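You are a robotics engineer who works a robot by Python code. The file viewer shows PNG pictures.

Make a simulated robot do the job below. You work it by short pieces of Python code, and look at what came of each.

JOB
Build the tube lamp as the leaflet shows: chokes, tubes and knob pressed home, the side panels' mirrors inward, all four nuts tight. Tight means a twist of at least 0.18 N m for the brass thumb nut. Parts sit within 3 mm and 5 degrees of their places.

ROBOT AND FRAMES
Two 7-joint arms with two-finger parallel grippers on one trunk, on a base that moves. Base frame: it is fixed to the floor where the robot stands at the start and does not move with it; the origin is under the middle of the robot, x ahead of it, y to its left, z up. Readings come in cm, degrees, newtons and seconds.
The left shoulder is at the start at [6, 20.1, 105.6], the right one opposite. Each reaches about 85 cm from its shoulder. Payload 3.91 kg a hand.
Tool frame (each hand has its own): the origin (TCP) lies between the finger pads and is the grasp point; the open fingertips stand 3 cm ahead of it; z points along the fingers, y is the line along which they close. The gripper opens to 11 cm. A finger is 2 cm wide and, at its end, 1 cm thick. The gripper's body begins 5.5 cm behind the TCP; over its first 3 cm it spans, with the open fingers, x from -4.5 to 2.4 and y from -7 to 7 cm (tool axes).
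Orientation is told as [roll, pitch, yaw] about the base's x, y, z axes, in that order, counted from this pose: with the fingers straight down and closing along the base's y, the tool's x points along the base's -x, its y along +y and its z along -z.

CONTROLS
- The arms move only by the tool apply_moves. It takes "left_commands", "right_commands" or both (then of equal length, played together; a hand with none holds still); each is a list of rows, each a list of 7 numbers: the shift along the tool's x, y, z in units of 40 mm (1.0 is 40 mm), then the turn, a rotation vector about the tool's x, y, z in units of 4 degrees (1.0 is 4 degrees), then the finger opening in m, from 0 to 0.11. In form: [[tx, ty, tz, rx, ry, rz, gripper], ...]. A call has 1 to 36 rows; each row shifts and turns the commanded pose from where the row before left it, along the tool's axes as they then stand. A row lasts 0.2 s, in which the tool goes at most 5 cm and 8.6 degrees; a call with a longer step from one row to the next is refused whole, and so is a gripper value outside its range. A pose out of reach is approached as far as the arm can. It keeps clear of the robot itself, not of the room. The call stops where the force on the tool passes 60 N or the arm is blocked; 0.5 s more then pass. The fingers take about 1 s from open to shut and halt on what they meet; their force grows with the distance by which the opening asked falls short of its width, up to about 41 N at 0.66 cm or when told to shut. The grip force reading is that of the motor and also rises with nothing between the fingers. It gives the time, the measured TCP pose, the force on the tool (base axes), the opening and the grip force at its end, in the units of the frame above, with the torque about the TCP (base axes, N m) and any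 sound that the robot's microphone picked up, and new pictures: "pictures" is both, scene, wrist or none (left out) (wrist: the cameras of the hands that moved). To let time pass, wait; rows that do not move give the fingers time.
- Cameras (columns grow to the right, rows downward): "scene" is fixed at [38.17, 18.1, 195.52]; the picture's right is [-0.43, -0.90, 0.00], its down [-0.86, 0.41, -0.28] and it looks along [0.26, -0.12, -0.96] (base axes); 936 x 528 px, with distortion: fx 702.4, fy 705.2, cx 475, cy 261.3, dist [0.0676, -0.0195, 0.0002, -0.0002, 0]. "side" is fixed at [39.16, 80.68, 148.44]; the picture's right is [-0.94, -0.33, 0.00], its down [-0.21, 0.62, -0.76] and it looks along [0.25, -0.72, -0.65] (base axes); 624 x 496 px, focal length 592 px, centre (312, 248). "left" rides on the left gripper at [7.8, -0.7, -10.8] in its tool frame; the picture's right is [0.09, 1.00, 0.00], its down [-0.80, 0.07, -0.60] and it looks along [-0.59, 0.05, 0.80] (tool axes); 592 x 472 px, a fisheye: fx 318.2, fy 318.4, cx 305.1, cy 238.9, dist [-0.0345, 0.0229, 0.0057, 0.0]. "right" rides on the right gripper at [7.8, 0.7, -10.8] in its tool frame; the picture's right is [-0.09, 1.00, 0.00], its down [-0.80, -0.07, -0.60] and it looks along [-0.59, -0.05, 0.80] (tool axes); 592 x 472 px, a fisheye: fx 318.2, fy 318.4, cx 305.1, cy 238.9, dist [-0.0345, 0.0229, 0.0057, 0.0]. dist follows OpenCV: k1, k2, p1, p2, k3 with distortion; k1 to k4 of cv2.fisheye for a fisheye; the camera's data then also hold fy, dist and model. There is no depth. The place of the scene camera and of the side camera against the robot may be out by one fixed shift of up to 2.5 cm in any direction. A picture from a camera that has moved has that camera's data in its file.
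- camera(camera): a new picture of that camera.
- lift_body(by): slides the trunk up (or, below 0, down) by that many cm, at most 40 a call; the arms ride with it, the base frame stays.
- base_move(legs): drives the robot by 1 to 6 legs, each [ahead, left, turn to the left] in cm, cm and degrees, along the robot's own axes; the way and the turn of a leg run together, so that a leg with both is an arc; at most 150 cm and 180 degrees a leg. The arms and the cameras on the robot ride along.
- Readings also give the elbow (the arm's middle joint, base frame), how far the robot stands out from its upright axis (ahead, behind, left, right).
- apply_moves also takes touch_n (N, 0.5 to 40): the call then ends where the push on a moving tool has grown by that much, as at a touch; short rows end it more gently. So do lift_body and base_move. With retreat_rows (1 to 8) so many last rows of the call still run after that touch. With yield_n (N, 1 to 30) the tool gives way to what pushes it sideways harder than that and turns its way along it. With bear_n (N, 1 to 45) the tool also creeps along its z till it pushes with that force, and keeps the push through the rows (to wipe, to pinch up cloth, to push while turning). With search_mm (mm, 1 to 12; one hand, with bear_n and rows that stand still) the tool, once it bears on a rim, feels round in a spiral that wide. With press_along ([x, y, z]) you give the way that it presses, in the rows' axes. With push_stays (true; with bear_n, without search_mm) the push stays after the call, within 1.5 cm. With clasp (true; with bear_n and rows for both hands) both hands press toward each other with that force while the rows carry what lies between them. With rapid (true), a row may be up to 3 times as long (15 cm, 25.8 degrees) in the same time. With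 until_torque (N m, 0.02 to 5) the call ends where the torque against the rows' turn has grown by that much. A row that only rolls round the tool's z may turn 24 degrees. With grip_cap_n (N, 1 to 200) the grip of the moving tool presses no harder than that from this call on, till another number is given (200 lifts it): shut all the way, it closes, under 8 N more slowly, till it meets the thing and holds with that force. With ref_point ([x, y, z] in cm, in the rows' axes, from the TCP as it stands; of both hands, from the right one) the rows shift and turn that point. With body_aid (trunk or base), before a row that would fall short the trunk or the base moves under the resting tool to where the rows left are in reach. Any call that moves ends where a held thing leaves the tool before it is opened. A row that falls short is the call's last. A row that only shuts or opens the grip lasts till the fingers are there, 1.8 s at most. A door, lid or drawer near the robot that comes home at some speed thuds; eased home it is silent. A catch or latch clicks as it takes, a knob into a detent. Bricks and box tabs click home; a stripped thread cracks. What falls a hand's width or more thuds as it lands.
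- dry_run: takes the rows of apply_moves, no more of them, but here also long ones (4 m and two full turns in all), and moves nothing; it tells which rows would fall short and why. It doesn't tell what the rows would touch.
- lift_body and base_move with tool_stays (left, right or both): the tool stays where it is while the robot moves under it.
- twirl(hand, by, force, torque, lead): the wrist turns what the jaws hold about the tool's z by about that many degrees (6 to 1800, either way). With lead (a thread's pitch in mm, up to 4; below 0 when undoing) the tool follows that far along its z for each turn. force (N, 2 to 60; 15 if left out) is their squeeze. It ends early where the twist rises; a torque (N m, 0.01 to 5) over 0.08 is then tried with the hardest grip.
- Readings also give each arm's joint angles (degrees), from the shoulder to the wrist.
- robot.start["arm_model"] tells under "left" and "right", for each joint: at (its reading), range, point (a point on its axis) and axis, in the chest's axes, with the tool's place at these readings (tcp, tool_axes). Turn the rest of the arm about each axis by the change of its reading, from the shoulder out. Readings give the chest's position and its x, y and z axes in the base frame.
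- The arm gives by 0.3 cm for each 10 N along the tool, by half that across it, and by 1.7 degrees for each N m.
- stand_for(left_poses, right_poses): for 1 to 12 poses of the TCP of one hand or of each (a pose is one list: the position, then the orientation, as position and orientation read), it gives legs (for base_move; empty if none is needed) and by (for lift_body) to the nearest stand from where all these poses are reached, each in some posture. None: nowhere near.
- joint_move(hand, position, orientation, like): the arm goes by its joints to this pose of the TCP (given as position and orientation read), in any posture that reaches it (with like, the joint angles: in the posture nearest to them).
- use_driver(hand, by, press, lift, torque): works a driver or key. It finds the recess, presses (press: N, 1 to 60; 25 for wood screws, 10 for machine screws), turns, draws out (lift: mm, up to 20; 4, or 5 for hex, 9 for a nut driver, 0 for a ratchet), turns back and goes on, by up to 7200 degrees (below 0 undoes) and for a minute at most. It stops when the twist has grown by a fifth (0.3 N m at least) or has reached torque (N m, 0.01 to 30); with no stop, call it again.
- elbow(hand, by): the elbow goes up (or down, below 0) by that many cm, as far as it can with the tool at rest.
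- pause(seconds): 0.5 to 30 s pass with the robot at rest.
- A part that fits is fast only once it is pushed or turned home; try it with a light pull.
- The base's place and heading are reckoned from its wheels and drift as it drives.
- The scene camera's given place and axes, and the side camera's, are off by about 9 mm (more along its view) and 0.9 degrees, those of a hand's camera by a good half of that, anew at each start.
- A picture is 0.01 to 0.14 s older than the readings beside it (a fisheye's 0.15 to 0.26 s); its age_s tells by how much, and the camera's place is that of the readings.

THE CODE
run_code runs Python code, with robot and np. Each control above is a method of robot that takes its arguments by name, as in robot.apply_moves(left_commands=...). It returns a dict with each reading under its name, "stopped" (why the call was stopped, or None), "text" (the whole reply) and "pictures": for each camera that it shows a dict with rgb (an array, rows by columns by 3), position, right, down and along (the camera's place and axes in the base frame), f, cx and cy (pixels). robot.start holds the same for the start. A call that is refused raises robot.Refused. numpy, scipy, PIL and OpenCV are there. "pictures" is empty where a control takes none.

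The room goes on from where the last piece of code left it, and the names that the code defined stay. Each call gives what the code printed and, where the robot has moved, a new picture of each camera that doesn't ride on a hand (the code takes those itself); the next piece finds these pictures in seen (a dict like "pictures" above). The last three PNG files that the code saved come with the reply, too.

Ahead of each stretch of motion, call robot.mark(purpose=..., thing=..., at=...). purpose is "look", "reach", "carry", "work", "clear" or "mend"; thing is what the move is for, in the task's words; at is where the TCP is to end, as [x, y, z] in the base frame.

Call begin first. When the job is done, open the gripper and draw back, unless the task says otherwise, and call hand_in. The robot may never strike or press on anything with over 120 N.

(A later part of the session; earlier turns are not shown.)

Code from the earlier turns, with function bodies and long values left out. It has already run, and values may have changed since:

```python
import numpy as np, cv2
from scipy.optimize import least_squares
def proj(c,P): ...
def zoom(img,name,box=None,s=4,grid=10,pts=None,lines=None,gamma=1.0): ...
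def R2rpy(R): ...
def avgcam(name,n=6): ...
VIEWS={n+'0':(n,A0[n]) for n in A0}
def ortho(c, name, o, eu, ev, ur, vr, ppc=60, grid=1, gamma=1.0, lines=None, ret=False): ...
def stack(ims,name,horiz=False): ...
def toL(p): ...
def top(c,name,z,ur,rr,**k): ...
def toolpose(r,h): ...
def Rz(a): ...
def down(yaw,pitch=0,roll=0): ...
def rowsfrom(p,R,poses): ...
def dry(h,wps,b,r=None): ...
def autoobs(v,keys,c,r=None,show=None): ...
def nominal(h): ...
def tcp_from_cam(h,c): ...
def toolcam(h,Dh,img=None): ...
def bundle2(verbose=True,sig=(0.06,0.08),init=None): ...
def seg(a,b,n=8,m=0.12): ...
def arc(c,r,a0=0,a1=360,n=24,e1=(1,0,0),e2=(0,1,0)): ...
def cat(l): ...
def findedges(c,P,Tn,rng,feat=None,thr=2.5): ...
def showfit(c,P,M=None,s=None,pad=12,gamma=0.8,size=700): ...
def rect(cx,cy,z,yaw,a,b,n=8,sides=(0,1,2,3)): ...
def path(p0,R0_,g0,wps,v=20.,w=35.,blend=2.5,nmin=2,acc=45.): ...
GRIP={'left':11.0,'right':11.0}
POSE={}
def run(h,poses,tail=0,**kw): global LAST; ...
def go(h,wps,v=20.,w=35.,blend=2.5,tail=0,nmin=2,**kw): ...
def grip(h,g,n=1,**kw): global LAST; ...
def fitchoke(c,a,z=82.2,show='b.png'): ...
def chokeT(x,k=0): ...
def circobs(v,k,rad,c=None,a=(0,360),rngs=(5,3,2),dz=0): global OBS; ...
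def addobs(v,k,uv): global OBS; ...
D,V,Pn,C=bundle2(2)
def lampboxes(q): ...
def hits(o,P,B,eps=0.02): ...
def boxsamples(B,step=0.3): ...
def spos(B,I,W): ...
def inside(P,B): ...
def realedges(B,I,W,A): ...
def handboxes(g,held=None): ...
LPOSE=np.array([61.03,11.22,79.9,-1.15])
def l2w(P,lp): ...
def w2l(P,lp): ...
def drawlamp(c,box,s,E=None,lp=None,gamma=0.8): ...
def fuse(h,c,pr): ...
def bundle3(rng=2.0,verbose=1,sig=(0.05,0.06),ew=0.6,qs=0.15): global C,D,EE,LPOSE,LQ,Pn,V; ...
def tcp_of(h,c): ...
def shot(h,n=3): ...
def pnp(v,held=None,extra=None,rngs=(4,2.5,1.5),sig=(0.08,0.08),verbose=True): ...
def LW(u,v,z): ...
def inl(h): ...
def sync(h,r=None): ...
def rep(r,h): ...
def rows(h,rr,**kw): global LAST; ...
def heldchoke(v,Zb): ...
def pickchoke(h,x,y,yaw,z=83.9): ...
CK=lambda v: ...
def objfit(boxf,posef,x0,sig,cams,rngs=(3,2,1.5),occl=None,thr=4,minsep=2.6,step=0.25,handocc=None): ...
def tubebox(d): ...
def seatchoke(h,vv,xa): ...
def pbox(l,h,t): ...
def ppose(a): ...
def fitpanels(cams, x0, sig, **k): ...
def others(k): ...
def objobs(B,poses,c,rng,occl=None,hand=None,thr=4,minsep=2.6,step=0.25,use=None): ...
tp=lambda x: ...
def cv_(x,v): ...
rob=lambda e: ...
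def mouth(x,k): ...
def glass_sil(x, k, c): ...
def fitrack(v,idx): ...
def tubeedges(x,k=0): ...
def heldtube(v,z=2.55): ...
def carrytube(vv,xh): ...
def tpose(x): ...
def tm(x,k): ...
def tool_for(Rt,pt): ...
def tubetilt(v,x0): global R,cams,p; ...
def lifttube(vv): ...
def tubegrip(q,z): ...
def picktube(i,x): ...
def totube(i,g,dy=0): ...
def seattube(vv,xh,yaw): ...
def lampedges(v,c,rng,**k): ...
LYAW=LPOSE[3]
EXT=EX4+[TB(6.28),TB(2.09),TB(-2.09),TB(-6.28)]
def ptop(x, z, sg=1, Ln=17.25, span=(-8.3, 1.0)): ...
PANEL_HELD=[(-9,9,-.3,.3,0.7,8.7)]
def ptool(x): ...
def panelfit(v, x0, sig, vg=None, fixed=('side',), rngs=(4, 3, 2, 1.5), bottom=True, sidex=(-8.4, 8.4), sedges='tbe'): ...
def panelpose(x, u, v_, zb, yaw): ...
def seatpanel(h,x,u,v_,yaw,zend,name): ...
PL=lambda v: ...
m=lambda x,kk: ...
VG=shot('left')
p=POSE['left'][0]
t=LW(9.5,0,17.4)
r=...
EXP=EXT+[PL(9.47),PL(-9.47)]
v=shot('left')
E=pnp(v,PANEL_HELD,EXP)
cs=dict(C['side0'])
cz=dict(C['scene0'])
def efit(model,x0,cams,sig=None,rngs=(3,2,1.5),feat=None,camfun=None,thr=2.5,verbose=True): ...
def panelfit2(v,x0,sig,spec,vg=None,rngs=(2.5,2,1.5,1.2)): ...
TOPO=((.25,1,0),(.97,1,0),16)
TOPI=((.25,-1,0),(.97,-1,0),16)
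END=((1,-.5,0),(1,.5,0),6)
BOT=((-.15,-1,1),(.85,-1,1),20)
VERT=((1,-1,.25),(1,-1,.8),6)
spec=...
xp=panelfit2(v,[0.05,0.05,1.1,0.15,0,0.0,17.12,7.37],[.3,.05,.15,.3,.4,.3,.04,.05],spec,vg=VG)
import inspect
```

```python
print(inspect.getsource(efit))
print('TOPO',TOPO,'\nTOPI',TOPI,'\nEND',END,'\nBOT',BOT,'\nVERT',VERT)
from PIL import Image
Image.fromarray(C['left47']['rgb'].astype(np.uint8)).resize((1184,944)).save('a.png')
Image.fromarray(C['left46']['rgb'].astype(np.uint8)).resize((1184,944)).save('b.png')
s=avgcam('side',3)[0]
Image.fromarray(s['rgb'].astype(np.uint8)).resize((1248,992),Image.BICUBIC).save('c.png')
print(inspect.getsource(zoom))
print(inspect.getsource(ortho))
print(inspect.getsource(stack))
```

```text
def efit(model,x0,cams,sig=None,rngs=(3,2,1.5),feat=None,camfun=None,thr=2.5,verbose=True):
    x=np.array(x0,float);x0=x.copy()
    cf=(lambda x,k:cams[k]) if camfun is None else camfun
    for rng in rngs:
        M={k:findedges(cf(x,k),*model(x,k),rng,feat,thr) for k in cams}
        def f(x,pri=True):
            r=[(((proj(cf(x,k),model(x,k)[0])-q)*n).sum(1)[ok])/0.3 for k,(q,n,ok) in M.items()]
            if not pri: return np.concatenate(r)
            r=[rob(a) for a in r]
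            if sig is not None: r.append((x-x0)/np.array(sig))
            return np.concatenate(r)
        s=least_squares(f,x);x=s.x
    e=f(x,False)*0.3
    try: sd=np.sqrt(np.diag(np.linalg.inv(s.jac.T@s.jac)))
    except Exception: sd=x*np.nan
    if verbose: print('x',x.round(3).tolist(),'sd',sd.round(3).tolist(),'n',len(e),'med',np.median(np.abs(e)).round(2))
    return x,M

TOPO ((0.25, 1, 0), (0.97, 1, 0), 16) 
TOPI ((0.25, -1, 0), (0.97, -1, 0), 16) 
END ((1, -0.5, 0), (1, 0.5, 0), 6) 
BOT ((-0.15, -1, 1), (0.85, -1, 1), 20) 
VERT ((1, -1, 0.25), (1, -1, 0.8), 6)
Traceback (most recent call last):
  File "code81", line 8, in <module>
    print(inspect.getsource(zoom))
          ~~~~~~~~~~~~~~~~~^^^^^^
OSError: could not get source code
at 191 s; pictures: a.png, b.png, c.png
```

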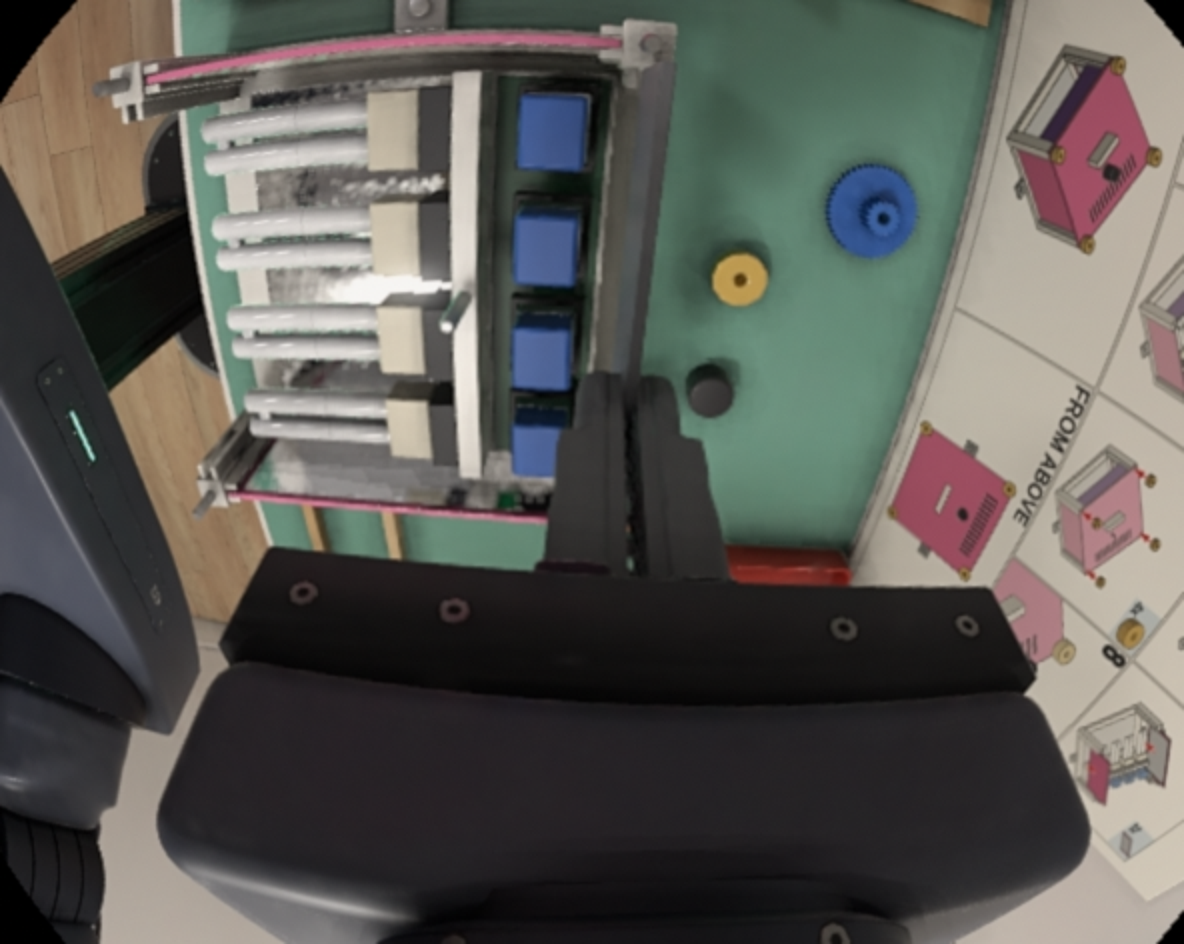

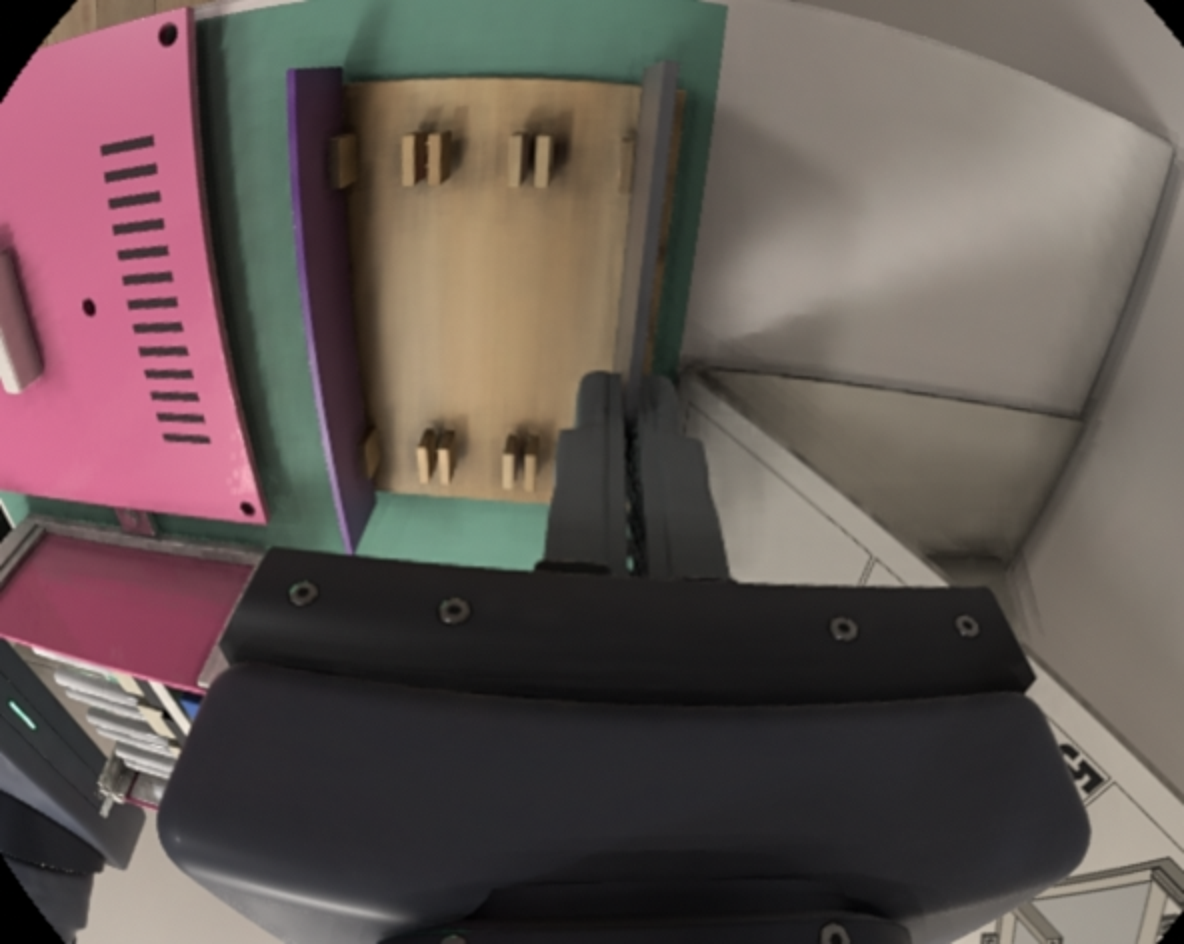

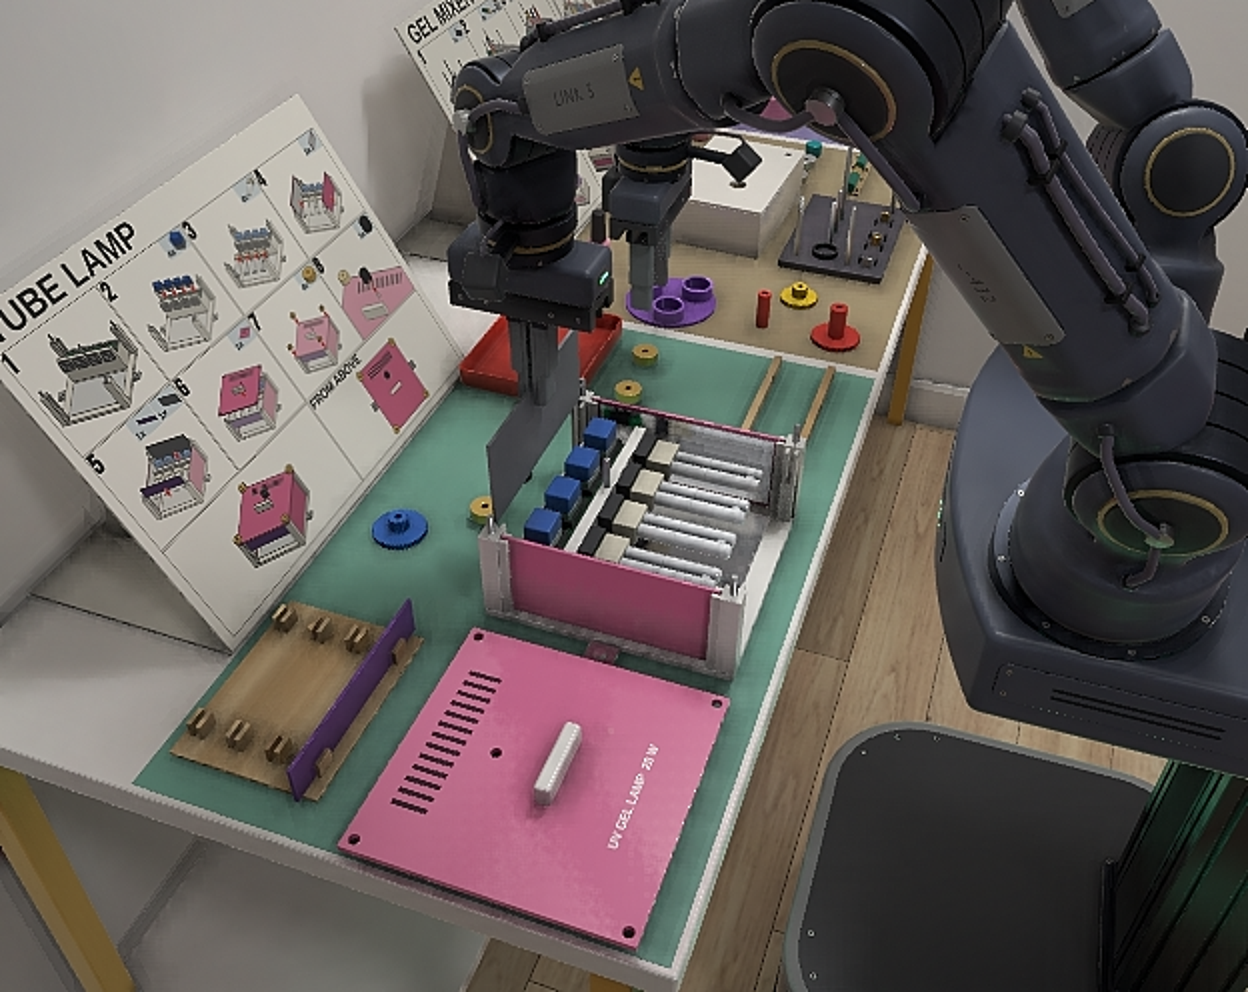

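```python
v='left47';VG='left46'
print(w2l(tcp_of('left',C[VG])[0],LPOSE), tcp_of('left',C[VG])[0])
x0=[0.0,0.05,1.15,0,0,0,17.2,7.45]
spec={'grasp':[TOPO,TOPI,END,BOT],
      'side':[((-0.97,-1,1),(0.97,-1,1),24),((1,1,0.05),(1,1,0.9),10),((-1,-1,0.05),(-1,-1,0.9),10),((0.35,1,0),(0.97,1,0),10),((-0.97,1,0),(-0.55,1,0),8)]}
xq=panelfit2(v,x0,[0.3,0.08,0.1,0.5,0.5,0.5,0.05,0.1],spec,vg=VG)
```

```text
[24.13379259 22.35641928  8.7128402 ] [85.72160451 33.17240644 88.80021977]
x [0.079, 0.123, 1.604, 0.27, -0.86, 0.448, 17.198, 7.422] sd [0.022, 0.007, 0.027, 0.067, 0.198, 0.062, 0.042, 0.036] n 118 med 0.17
near bottom [9.54 8.64 8.34]
far bottom [ 9.43 -8.56  8.72]
near top [ 9.62  8.8  15.76]
far top [ 9.51 -8.39 16.14]
at 191 s; pictures: b.png
```

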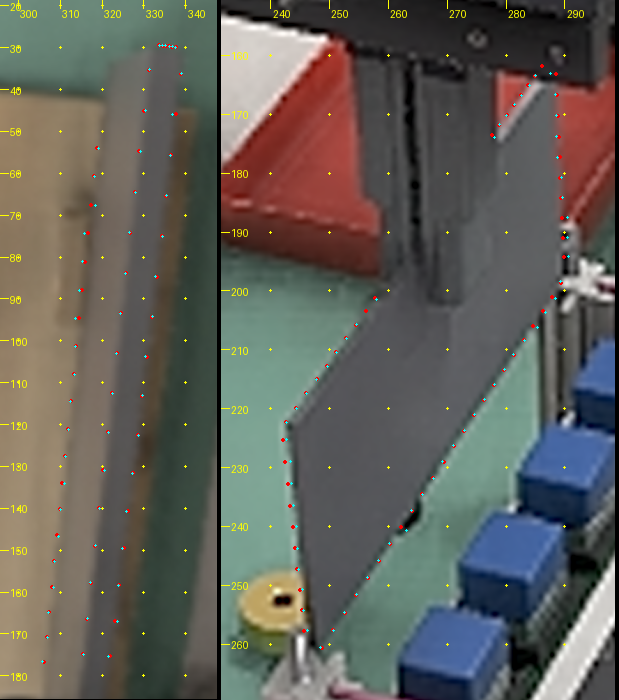

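```python
import cv2
def crop(img,x0,y0,x1,y1,s,pts=None,gain=1.0):
    a=np.clip(img[y0:y1,x0:x1].astype(float)*gain,0,255).astype(np.uint8)
    a=cv2.resize(a,None,fx=s,fy=s,interpolation=cv2.INTER_CUBIC)
    if pts is not None:
        for q in pts:
            cv2.circle(a,(int(round((q[0]-x0+.5)*s)),int(round((q[1]-y0+.5)*s))),2,(255,0,0),-1)
    return a
def hcat(L):
    H=max(a.shape[0] for a in L)
    return np.hstack([np.pad(a,((0,H-a.shape[0]),(0,4),(0,0))) for a in L])
A=crop(C['left46']['rgb'],295,5,350,120,8,gain=1.5);B=crop(C['left47']['rgb'],295,5,350,120,8,gain=1.5)
Image.fromarray(hcat([A,B])).save('a.png')
p,R=POSE['left']
cs=dict(C['side0']);cs['rgb']=avgcam('side',3)[0]['rgb']
pts=[p+R@np.array([sx,sy,3.0]) for sx in(-1,1) for sy in(-1.2,-.15,.15,1.2)]
pts+=[p+R@np.array([sx,sy,0.6]) for sx in(-1,1) for sy in(-1.2,1.2)]
q=proj(cs,np.array(pts))
cc=dict(C['scene0']);cc['rgb']=avgcam('scene',3)[0]['rgb']
Image.fromarray(crop(cs['rgb'],230,140,310,270,7,q,gain=1.7)).save('b.png')
q2=proj(cc,np.array(pts));print(q2.mean(0))
Image.fromarray(cc['rgb'].astype(np.uint8)).save('c.png')
```

```text
[422.6780615  259.13755904]
at 191 s; pictures: a.png, b.png, c.png
```

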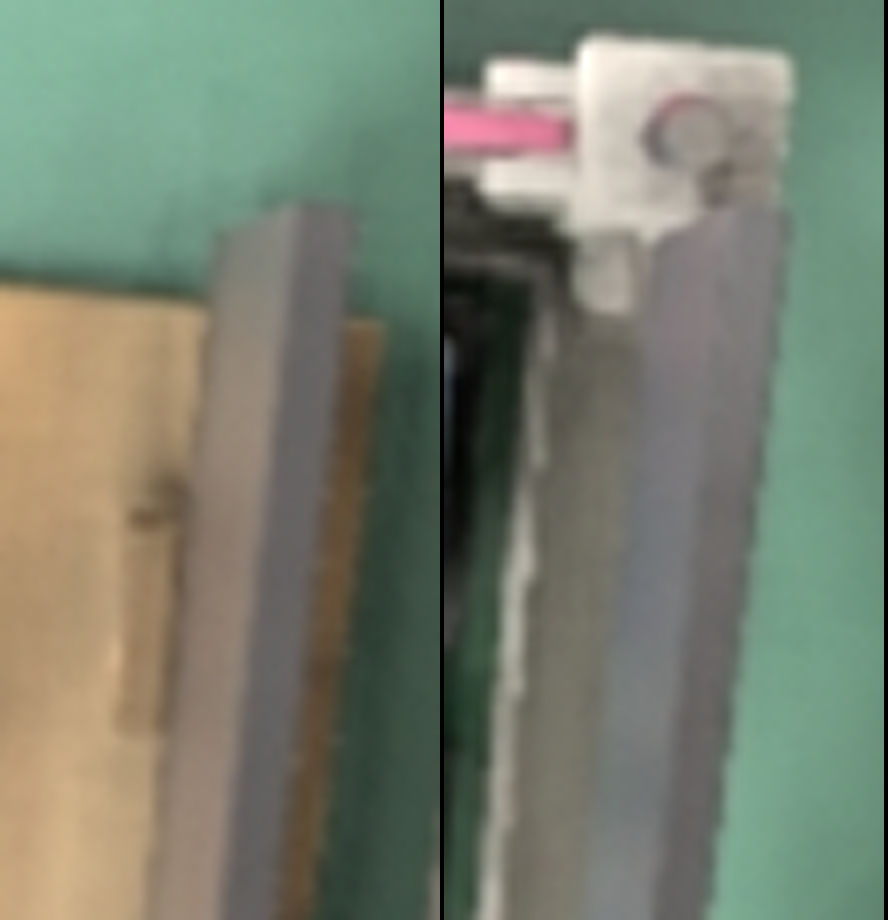

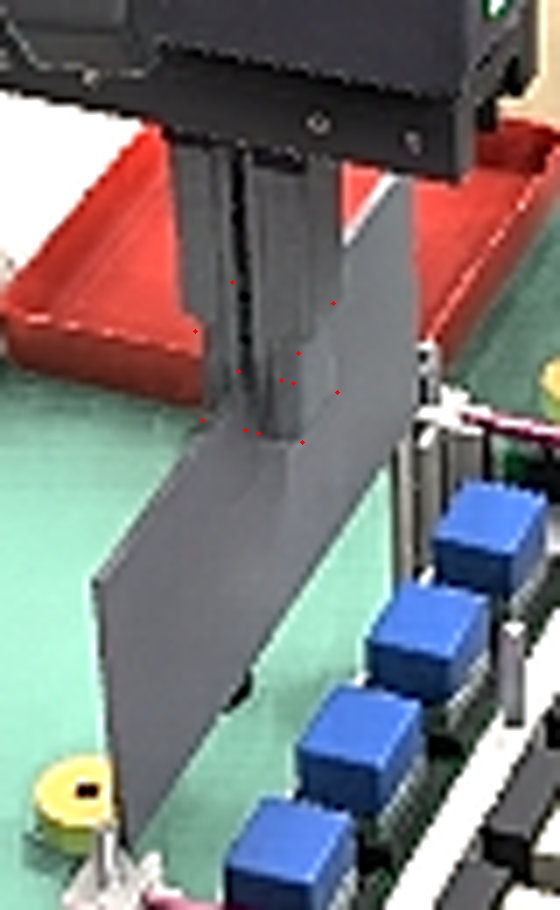

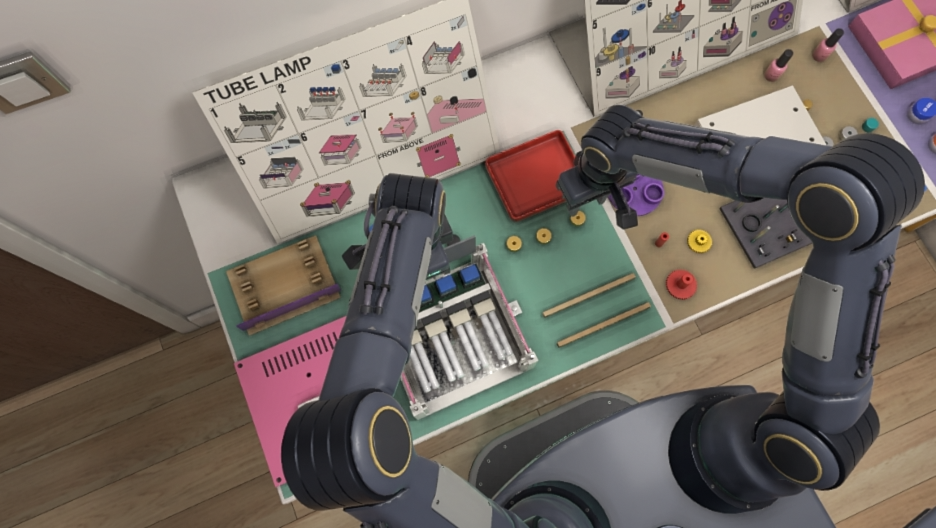

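```python
ENDV=((1,-1,0.1),(1,-1,0.9),8)
for zt in (1.2,1.6):
    x0=[0.0,0.05,zt,0,0,0,17.2,7.45]
    xq=panelfit2(v,x0,[0.3,0.2,0.02,0.5,0.8,0.5,0.02,0.02],{'grasp':[TOPO,TOPI,END,BOT,ENDV]},vg=VG)
    xq=panelfit2(v,xq,[0.3,0.2,0.02,0.5,0.8,0.5,0.02,0.02],{'hand':[TOPO,END,((0.25,-1,1),(0.85,-1,1),12),ENDV]},vg=VG)
pg,Rg=tcp_of('left',C[VG]);print(R2rpy(Rg))
```

```text
x [0.059, 0.09, 1.205, 0.245, -0.586, 0.29, 17.2, 7.45] sd [0.011, 0.007, 0.02, 0.065, 0.129, 0.055, 0.02, 0.02] n 66 med 0.2
near bottom [9.53 8.66 8.75]
far bottom [ 9.42 -8.54  9.05]
near top [ 9.59  8.78 16.2 ]
far top [ 9.48 -8.41 16.5 ]
x [0.028, 0.028, 1.205, 0.376, -0.495, -0.062, 17.2, 7.45] sd [0.012, 0.009, 0.02, 0.087, 0.129, 0.063, 0.02, 0.02] n 41 med 0.11
near bottom [9.53 8.64 8.77]
far bottom [ 9.39 -8.56  9.03]
near top [ 9.55  8.75 16.21]
far top [ 9.4  -8.44 16.48]
x [0.074, 0.122, 1.603, 0.276, -0.595, 0.412, 17.2, 7.45] sd [0.011, 0.007, 0.02, 0.066, 0.129, 0.057, 0.02, 0.02] n 66 med 0.19
near bottom [9.55 8.67 8.35]
far bottom [ 9.43 -8.53  8.65]
near top [ 9.62  8.8  15.8 ]
far top [ 9.51 -8.4  16.1 ]
x [0.043, 0.066, 1.603, 0.344, -0.544, 0.042, 17.2, 7.45] sd [0.012, 0.01, 0.02, 0.095, 0.133, 0.067, 0.02, 0.02] n 41 med 0.1
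near bottom [9.55 8.64 8.36]
far bottom [ 9.41 -8.55  8.64]
near top [ 9.58  8.77 15.81]
far top [ 9.44 -8.43 16.09]
[ 2.13378976e-02  3.71815758e-01 -9.10065943e+01]
at 191 s; pictures: b.png
```

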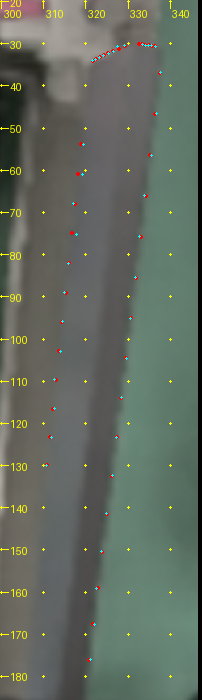

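```python
xp=np.array([0.05,0.08,1.35,0.27,-0.52,0.2,17.2,7.45])
r=seatpanel('left',xp,9.47,0,-90,0.5,'back panel')
```

```text
t 192.1 stop: stopped in row 4 (left hand): the force on the tool changed by as much as was asked; the commanded pose now lies on the row's line, as far along as the tool got | pos [70.56 11.07 97.32] [  0.42   0.69 -91.31] lamp [ 9.41 -0.04 17.23] F [-0.8, 0.6, -0.4] Tq [0.0, 0.02, 0.01] gap 0.2 gf 40.8 q [-0.3, 35.5, 18.0, 91.4, -34.2, 64.4, -58.1] trunk 105.47
   > stopped in row 4 (left hand): the force on the tool changed by as much as was asked; the commanded pose now lies on the row's line, as far along as the tool got
at 192 s; pictures: scene, side
```

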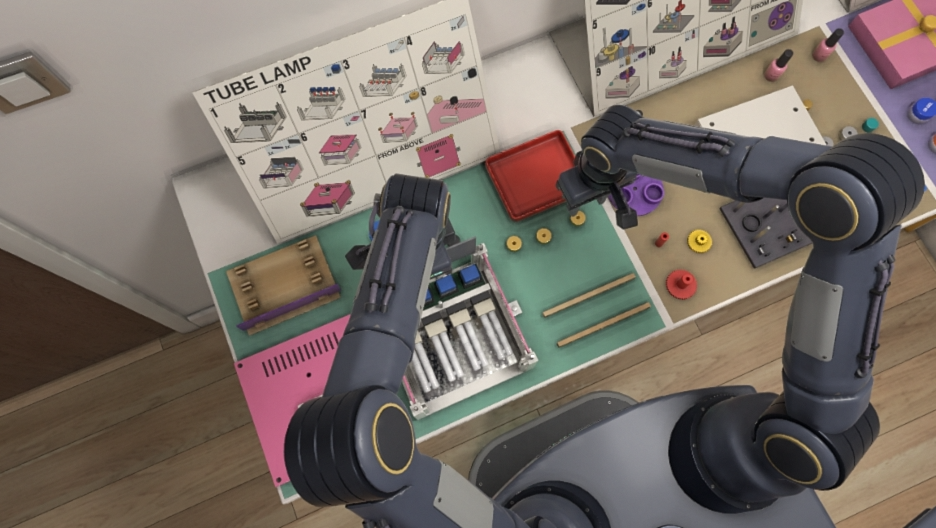

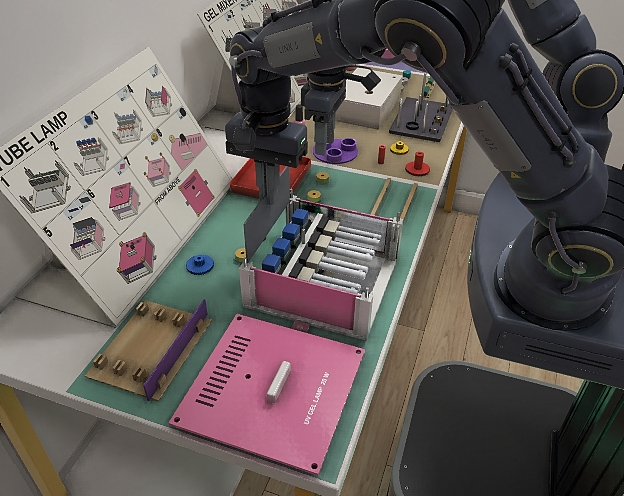

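```python
print(POSE['left'][0], panelpose(xp,9.47,0,8.5,-90)[0])
v=shot('left');E=pnp(v,PANEL_HELD,EXP)
A=crop(C['left47']['rgb'],295,5,350,80,8,gain=1.3);B=crop(C[v]['rgb'],295,5,350,80,8,gain=1.3)
cs['rgb']=avgcam('side',3)[0]['rgb'];cc['rgb']=avgcam('scene',3)[0]['rgb']
Image.fromarray(hcat([A,B])).save('a.png')
Image.fromarray(hcat([crop(cs['rgb'],230,150,310,275,7,gain=1.5),crop(cc['rgb'],430,225,500,285,10,gain=1.4)])).save('c.png')
xq=panelfit2(v,xp,[0.3,0.2,0.02,0.5,0.8,0.5,0.02,0.02],{'hand':[TOPO,END,((0.25,-1,1),(0.85,-1,1),12),ENDV]},vg=VG)
```

```text
[70.55750441 11.07143242 97.31651484] [70.53378814 11.04878963 97.38658272]
view left48
pnp [ 0.07 -0.03  0.06  0.19 -0.09 -0.05] n 491 med 0.26 tcp in lamp [ 9.450e+00 -1.000e-02  1.714e+01] [  0.3    0.87 -91.33]
x [0.02, 0.049, 1.35, 0.274, -0.279, 0.0, 17.2, 7.45] sd [0.011, 0.009, 0.02, 0.086, 0.125, 0.063, 0.02, 0.02] n 42 med 0.16
near bottom [9.62 8.71 8.43]
far bottom [ 9.48 -8.49  8.25]
near top [ 9.58  8.63 15.88]
far top [ 9.44 -8.57 15.7 ]
at 192 s; pictures: a.png, c.png, b.png
```

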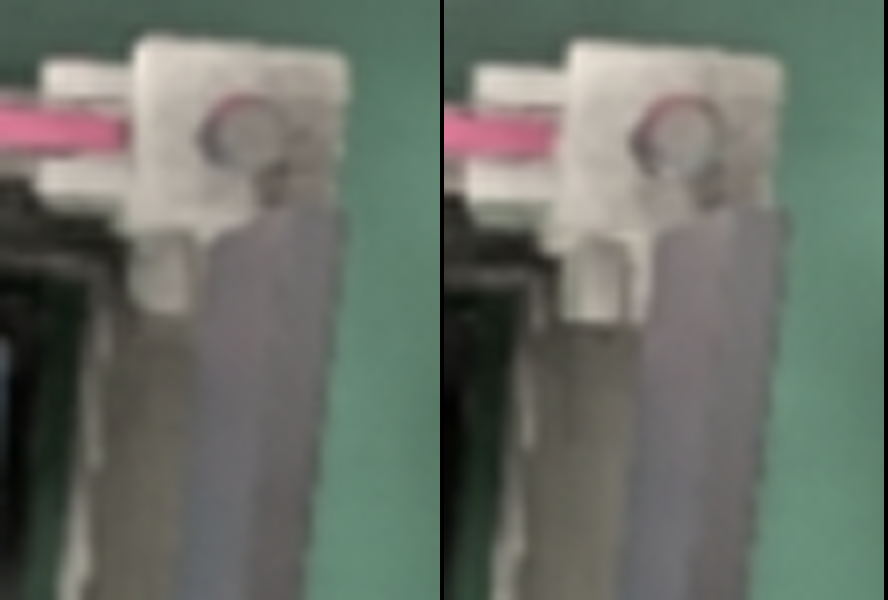

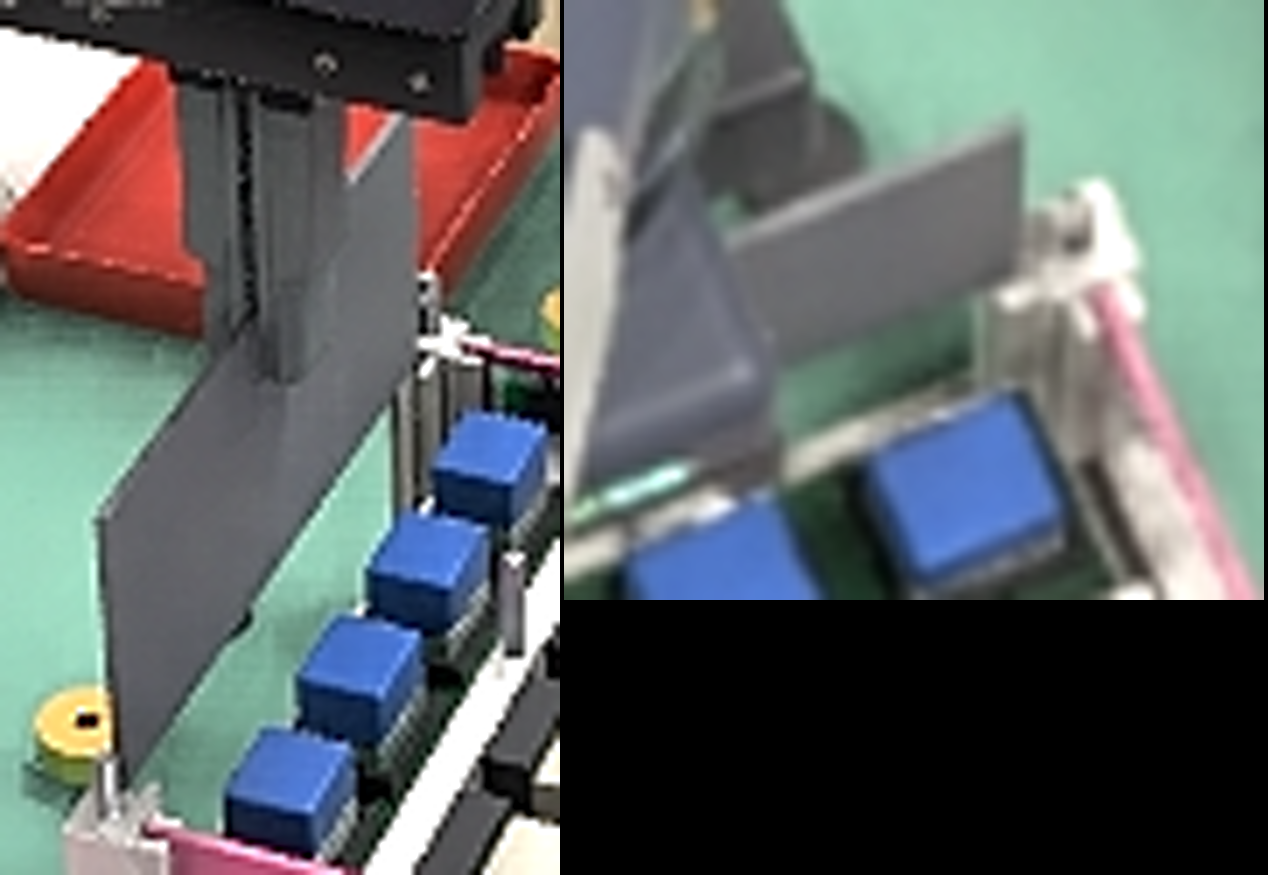

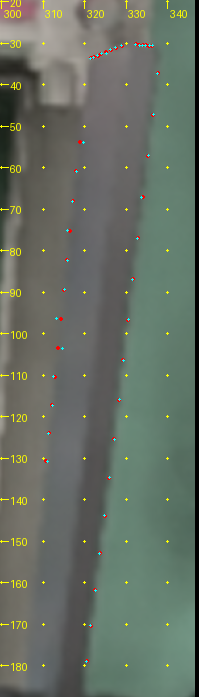

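```python
xp=np.array([0.028,0.065,1.55,0.28,-0.3,0.05,17.2,7.45])
robot.mark(purpose='work',thing='back panel',at=list(panelpose(xp,9.47,0,7.0,-90)[0]))
print(POSE['left'][0].round(2),panelpose(xp,9.47,0,8.35,-90)[0].round(2),R2rpy(panelpose(xp,9.47,0,8.35,-90)[1]))
r=go('left',[panelpose(xp,9.47,0,8.35,-90)],v=1.0,nmin=2,tail=1)
r=go('left',[panelpose(xp,9.47,0,7.0,-90)],v=1.2,touch_n=4,tail=1)
```

```text
[70.6  11.1  97.23] [70.55 11.07 97.44] [ 5.00000000e-02  3.00000000e-01 -9.08509045e+01]
t 192.8 stop: None | pos [70.54 10.97 97.37] [ 9.000e-02  2.800e-01 -9.049e+01] lamp [ 9.4  -0.14 17.28] F [0.3, 0.2, -0.3] Tq [0.02, 0.04, -0.02] gap 0.2 gf 41.3 q [-0.2, 35.5, 18.0, 91.2, -33.6, 64.7, -57.8] trunk 105.47
t 194.7 stop: None | pos [70.57 11.21 96.07] [ 2.100e-01  1.000e-02 -9.068e+01] lamp [ 9.42  0.1  15.99] F [0.8, -1.9, -0.6] Tq [-0.11, -0.02, -0.02] gap 0.2 gf 40.9 q [0.4, 36.3, 17.7, 92.1, -34.1, 62.6, -57.8] trunk 105.34
at 195 s; pictures: scene, side
```

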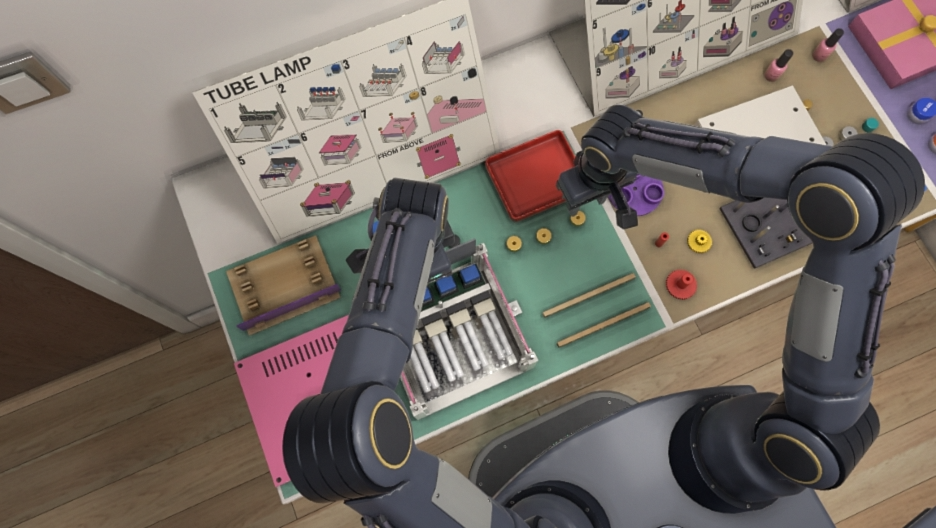

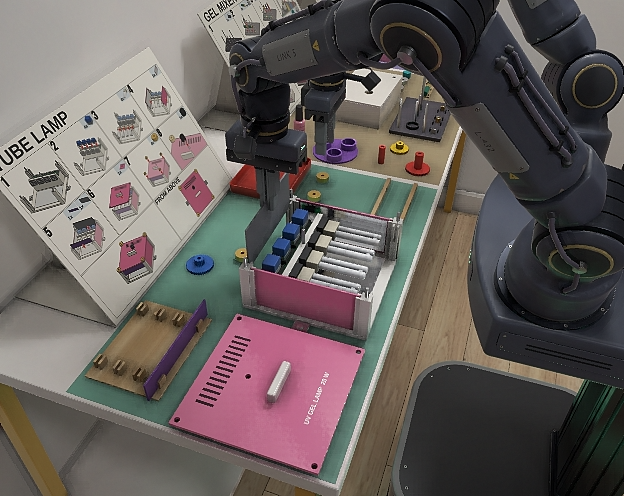

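```python
v=shot('left');E=pnp(v,PANEL_HELD,EXP)
B=crop(C[v]['rgb'],295,0,350,80,8,gain=1.3)
cs['rgb']=avgcam('side',3)[0]['rgb'];cc['rgb']=avgcam('scene',3)[0]['rgb']
Image.fromarray(hcat([B,crop(cs['rgb'],230,160,310,275,6,gain=1.5),crop(cc['rgb'],450,230,500,280,10,gain=1.4)])).save('c.png')
xq=panelfit2(v,xp,[0.3,0.2,0.02,0.5,0.8,0.5,0.02,0.02],{'hand':[TOPO,END,((0.25,-1,1),(0.85,-1,1),12)]},vg=VG)
```

```text
view left49
pnp [-0.    0.1  -0.04  0.12 -0.07 -0.18] n 516 med 0.28 tcp in lamp [ 9.4   0.06 16.06] [ 4.000e-02  1.200e-01 -9.057e+01]
x [0.026, 0.073, 1.55, 0.394, -0.282, 0.097, 17.2, 7.45] sd [0.013, 0.01, 0.02, 0.125, 0.783, 0.07, 0.02, 0.02] n 33 med 0.17
near bottom [9.44 8.67 7.03]
far bottom [ 9.49 -8.53  7.08]
near top [ 9.44  8.7  14.48]
far top [ 9.5  -8.5  14.53]
at 195 s; pictures: c.png, b.png
```

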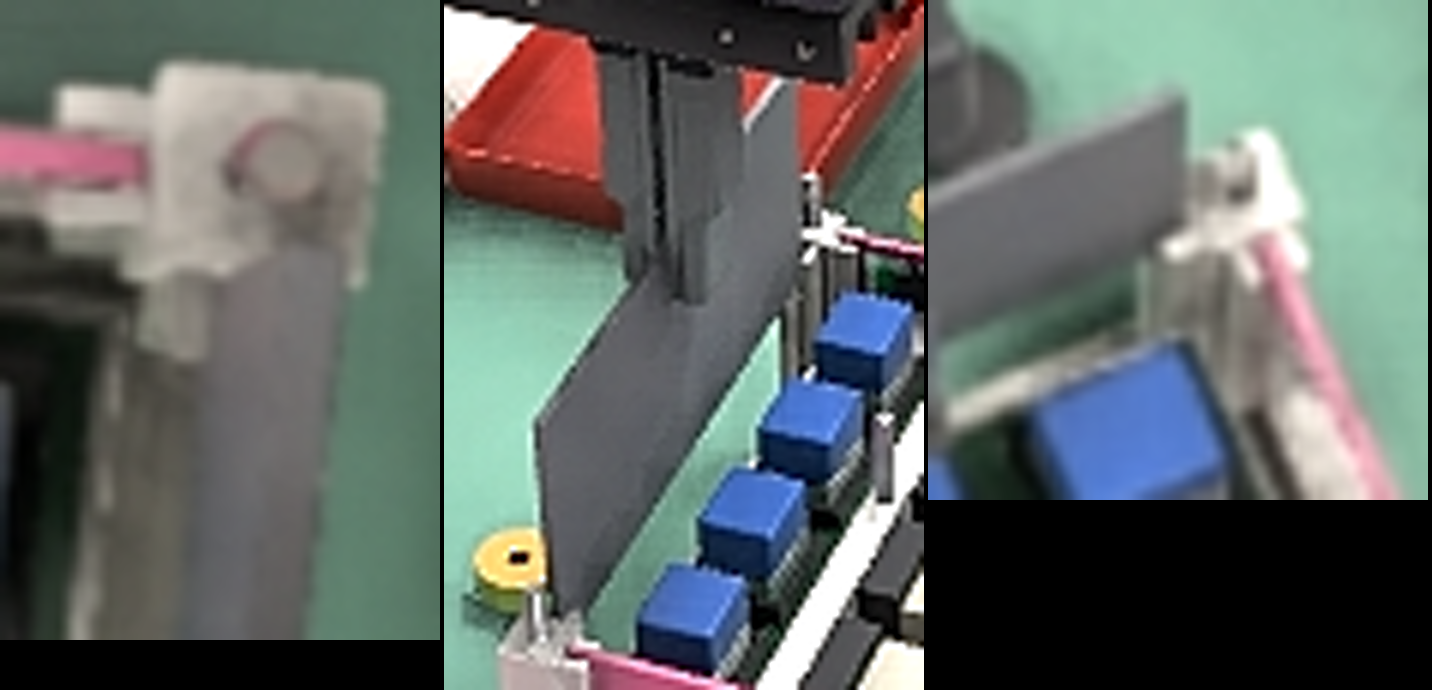

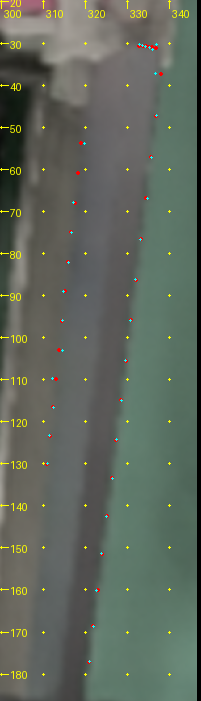

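```python
robot.mark(purpose='work',thing='back panel',at=list(panelpose(xp,9.47,0,0.5,-90)[0]))
r=go('left',[panelpose(xp,9.47,-0.02,6.3,-90),panelpose(xp,9.47,-0.02,1.1,-90)],v=2.5,blend=0.2,touch_n=7)
if not r['stopped']:
    r=go('left',[panelpose(xp,9.47,-0.02,0.2,-90)],v=1.2,touch_n=5,tail=1)
```

```text
t 197.7 stop: None | pos [70.5  11.1  90.11] [  0.34   0.18 -90.99] lamp [ 9.35 -0.02 10.02] F [1.1, -0.4, -0.3] Tq [-0.01, -0.01, -0.12] gap 0.2 gf 41.3 q [1.0, 42.0, 14.9, 94.9, -37.9, 54.2, -55.3] trunk 105.34
t 199.3 stop: stopped in row 5 (left hand): the force on the tool changed by as much as was asked; the commanded pose now lies on the row's line, as far along as the tool got | pos [70.53 11.01 89.66] [ -0.18   0.38 -91.01] lamp [ 9.39 -0.1   9.57] F [-0.5, -0.4, 0.7] Tq [0.0, -0.02, -0.05] gap 0.2 gf 40.5 q [0.9, 42.9, 14.6, 94.5, -38.0, 54.4, -55.3] trunk 105.34
   > stopped in row 5 (left hand): the force on the tool changed by as much as was asked; the commanded pose now lies on the row's line, as far along as the tool got
at 199 s; pictures: scene, side
```

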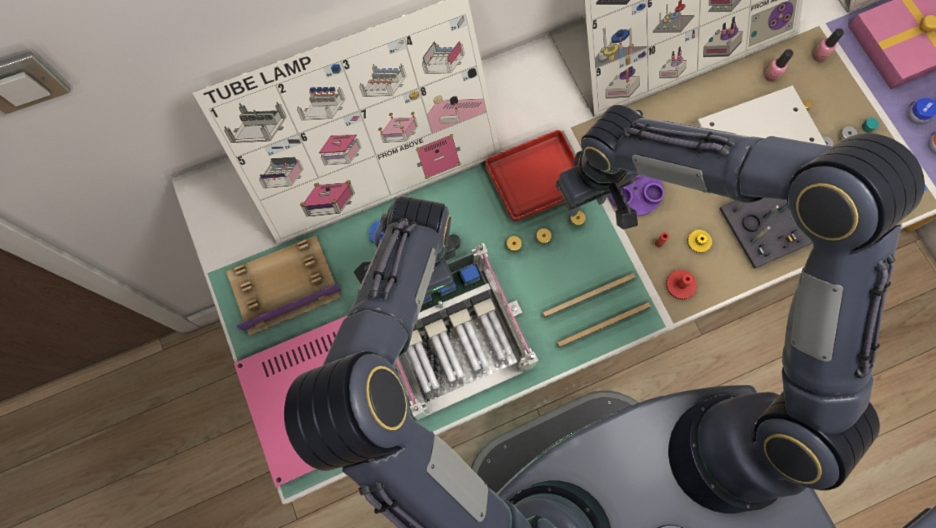

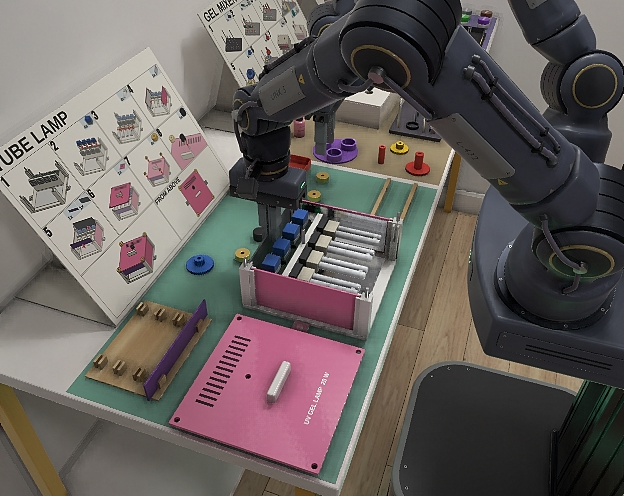

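```python
print(EXP)
v=shot('left');E=pnp(v,PANEL_HELD,EXP)
cs['rgb']=avgcam('side',3)[0]['rgb'];cc['rgb']=avgcam('scene',3)[0]['rgb']
pts=np.array([LW(9.47+s*.15,vv,7.95) for s in(-1,1) for vv in np.linspace(-8.6,8.6,9)])
Image.fromarray(hcat([crop(C[v]['rgb'],270,0,370,130,6,proj(C[v],pts),gain=1.3),crop(cs['rgb'],230,180,310,285,7,proj(cs,pts),gain=1.5)])).save('c.png')
Image.fromarray(C[v]['rgb'].astype(np.uint8)).resize((1184,944)).save('a.png')
```

```text
[(5.55, 7.85, -7.630000000000001, -4.93, 5, 7.7), (5.55, 7.85, -3.44, -0.7399999999999998, 5, 7.7), (5.55, 7.85, 0.7399999999999998, 3.44, 5, 7.7), (5.55, 7.85, 4.93, 7.630000000000001, 5, 7.7), (-7.7, 2.0, 4.73, 7.83, 4.8, 6.7), (-7.7, 2.0, 0.5399999999999998, 3.6399999999999997, 4.8, 6.7), (-7.7, 2.0, -3.6399999999999997, -0.5399999999999998, 4.8, 6.7), (-7.7, 2.0, -7.83, -4.73, 4.8, 6.7), (-8.65, 8.65, 9.270000000000001, 9.67, 0.4, 7.95), (-8.65, 8.65, -9.67, -9.270000000000001, 0.4, 7.95)]
view left50
pnp [ 0.03 -0.13 -0.03 -0.03 -0.09 -0.22] n 379 med 0.32 tcp in lamp [9.38 0.02 9.53] [ -0.38   0.33 -90.89]
at 199 s; pictures: c.png, a.png
```

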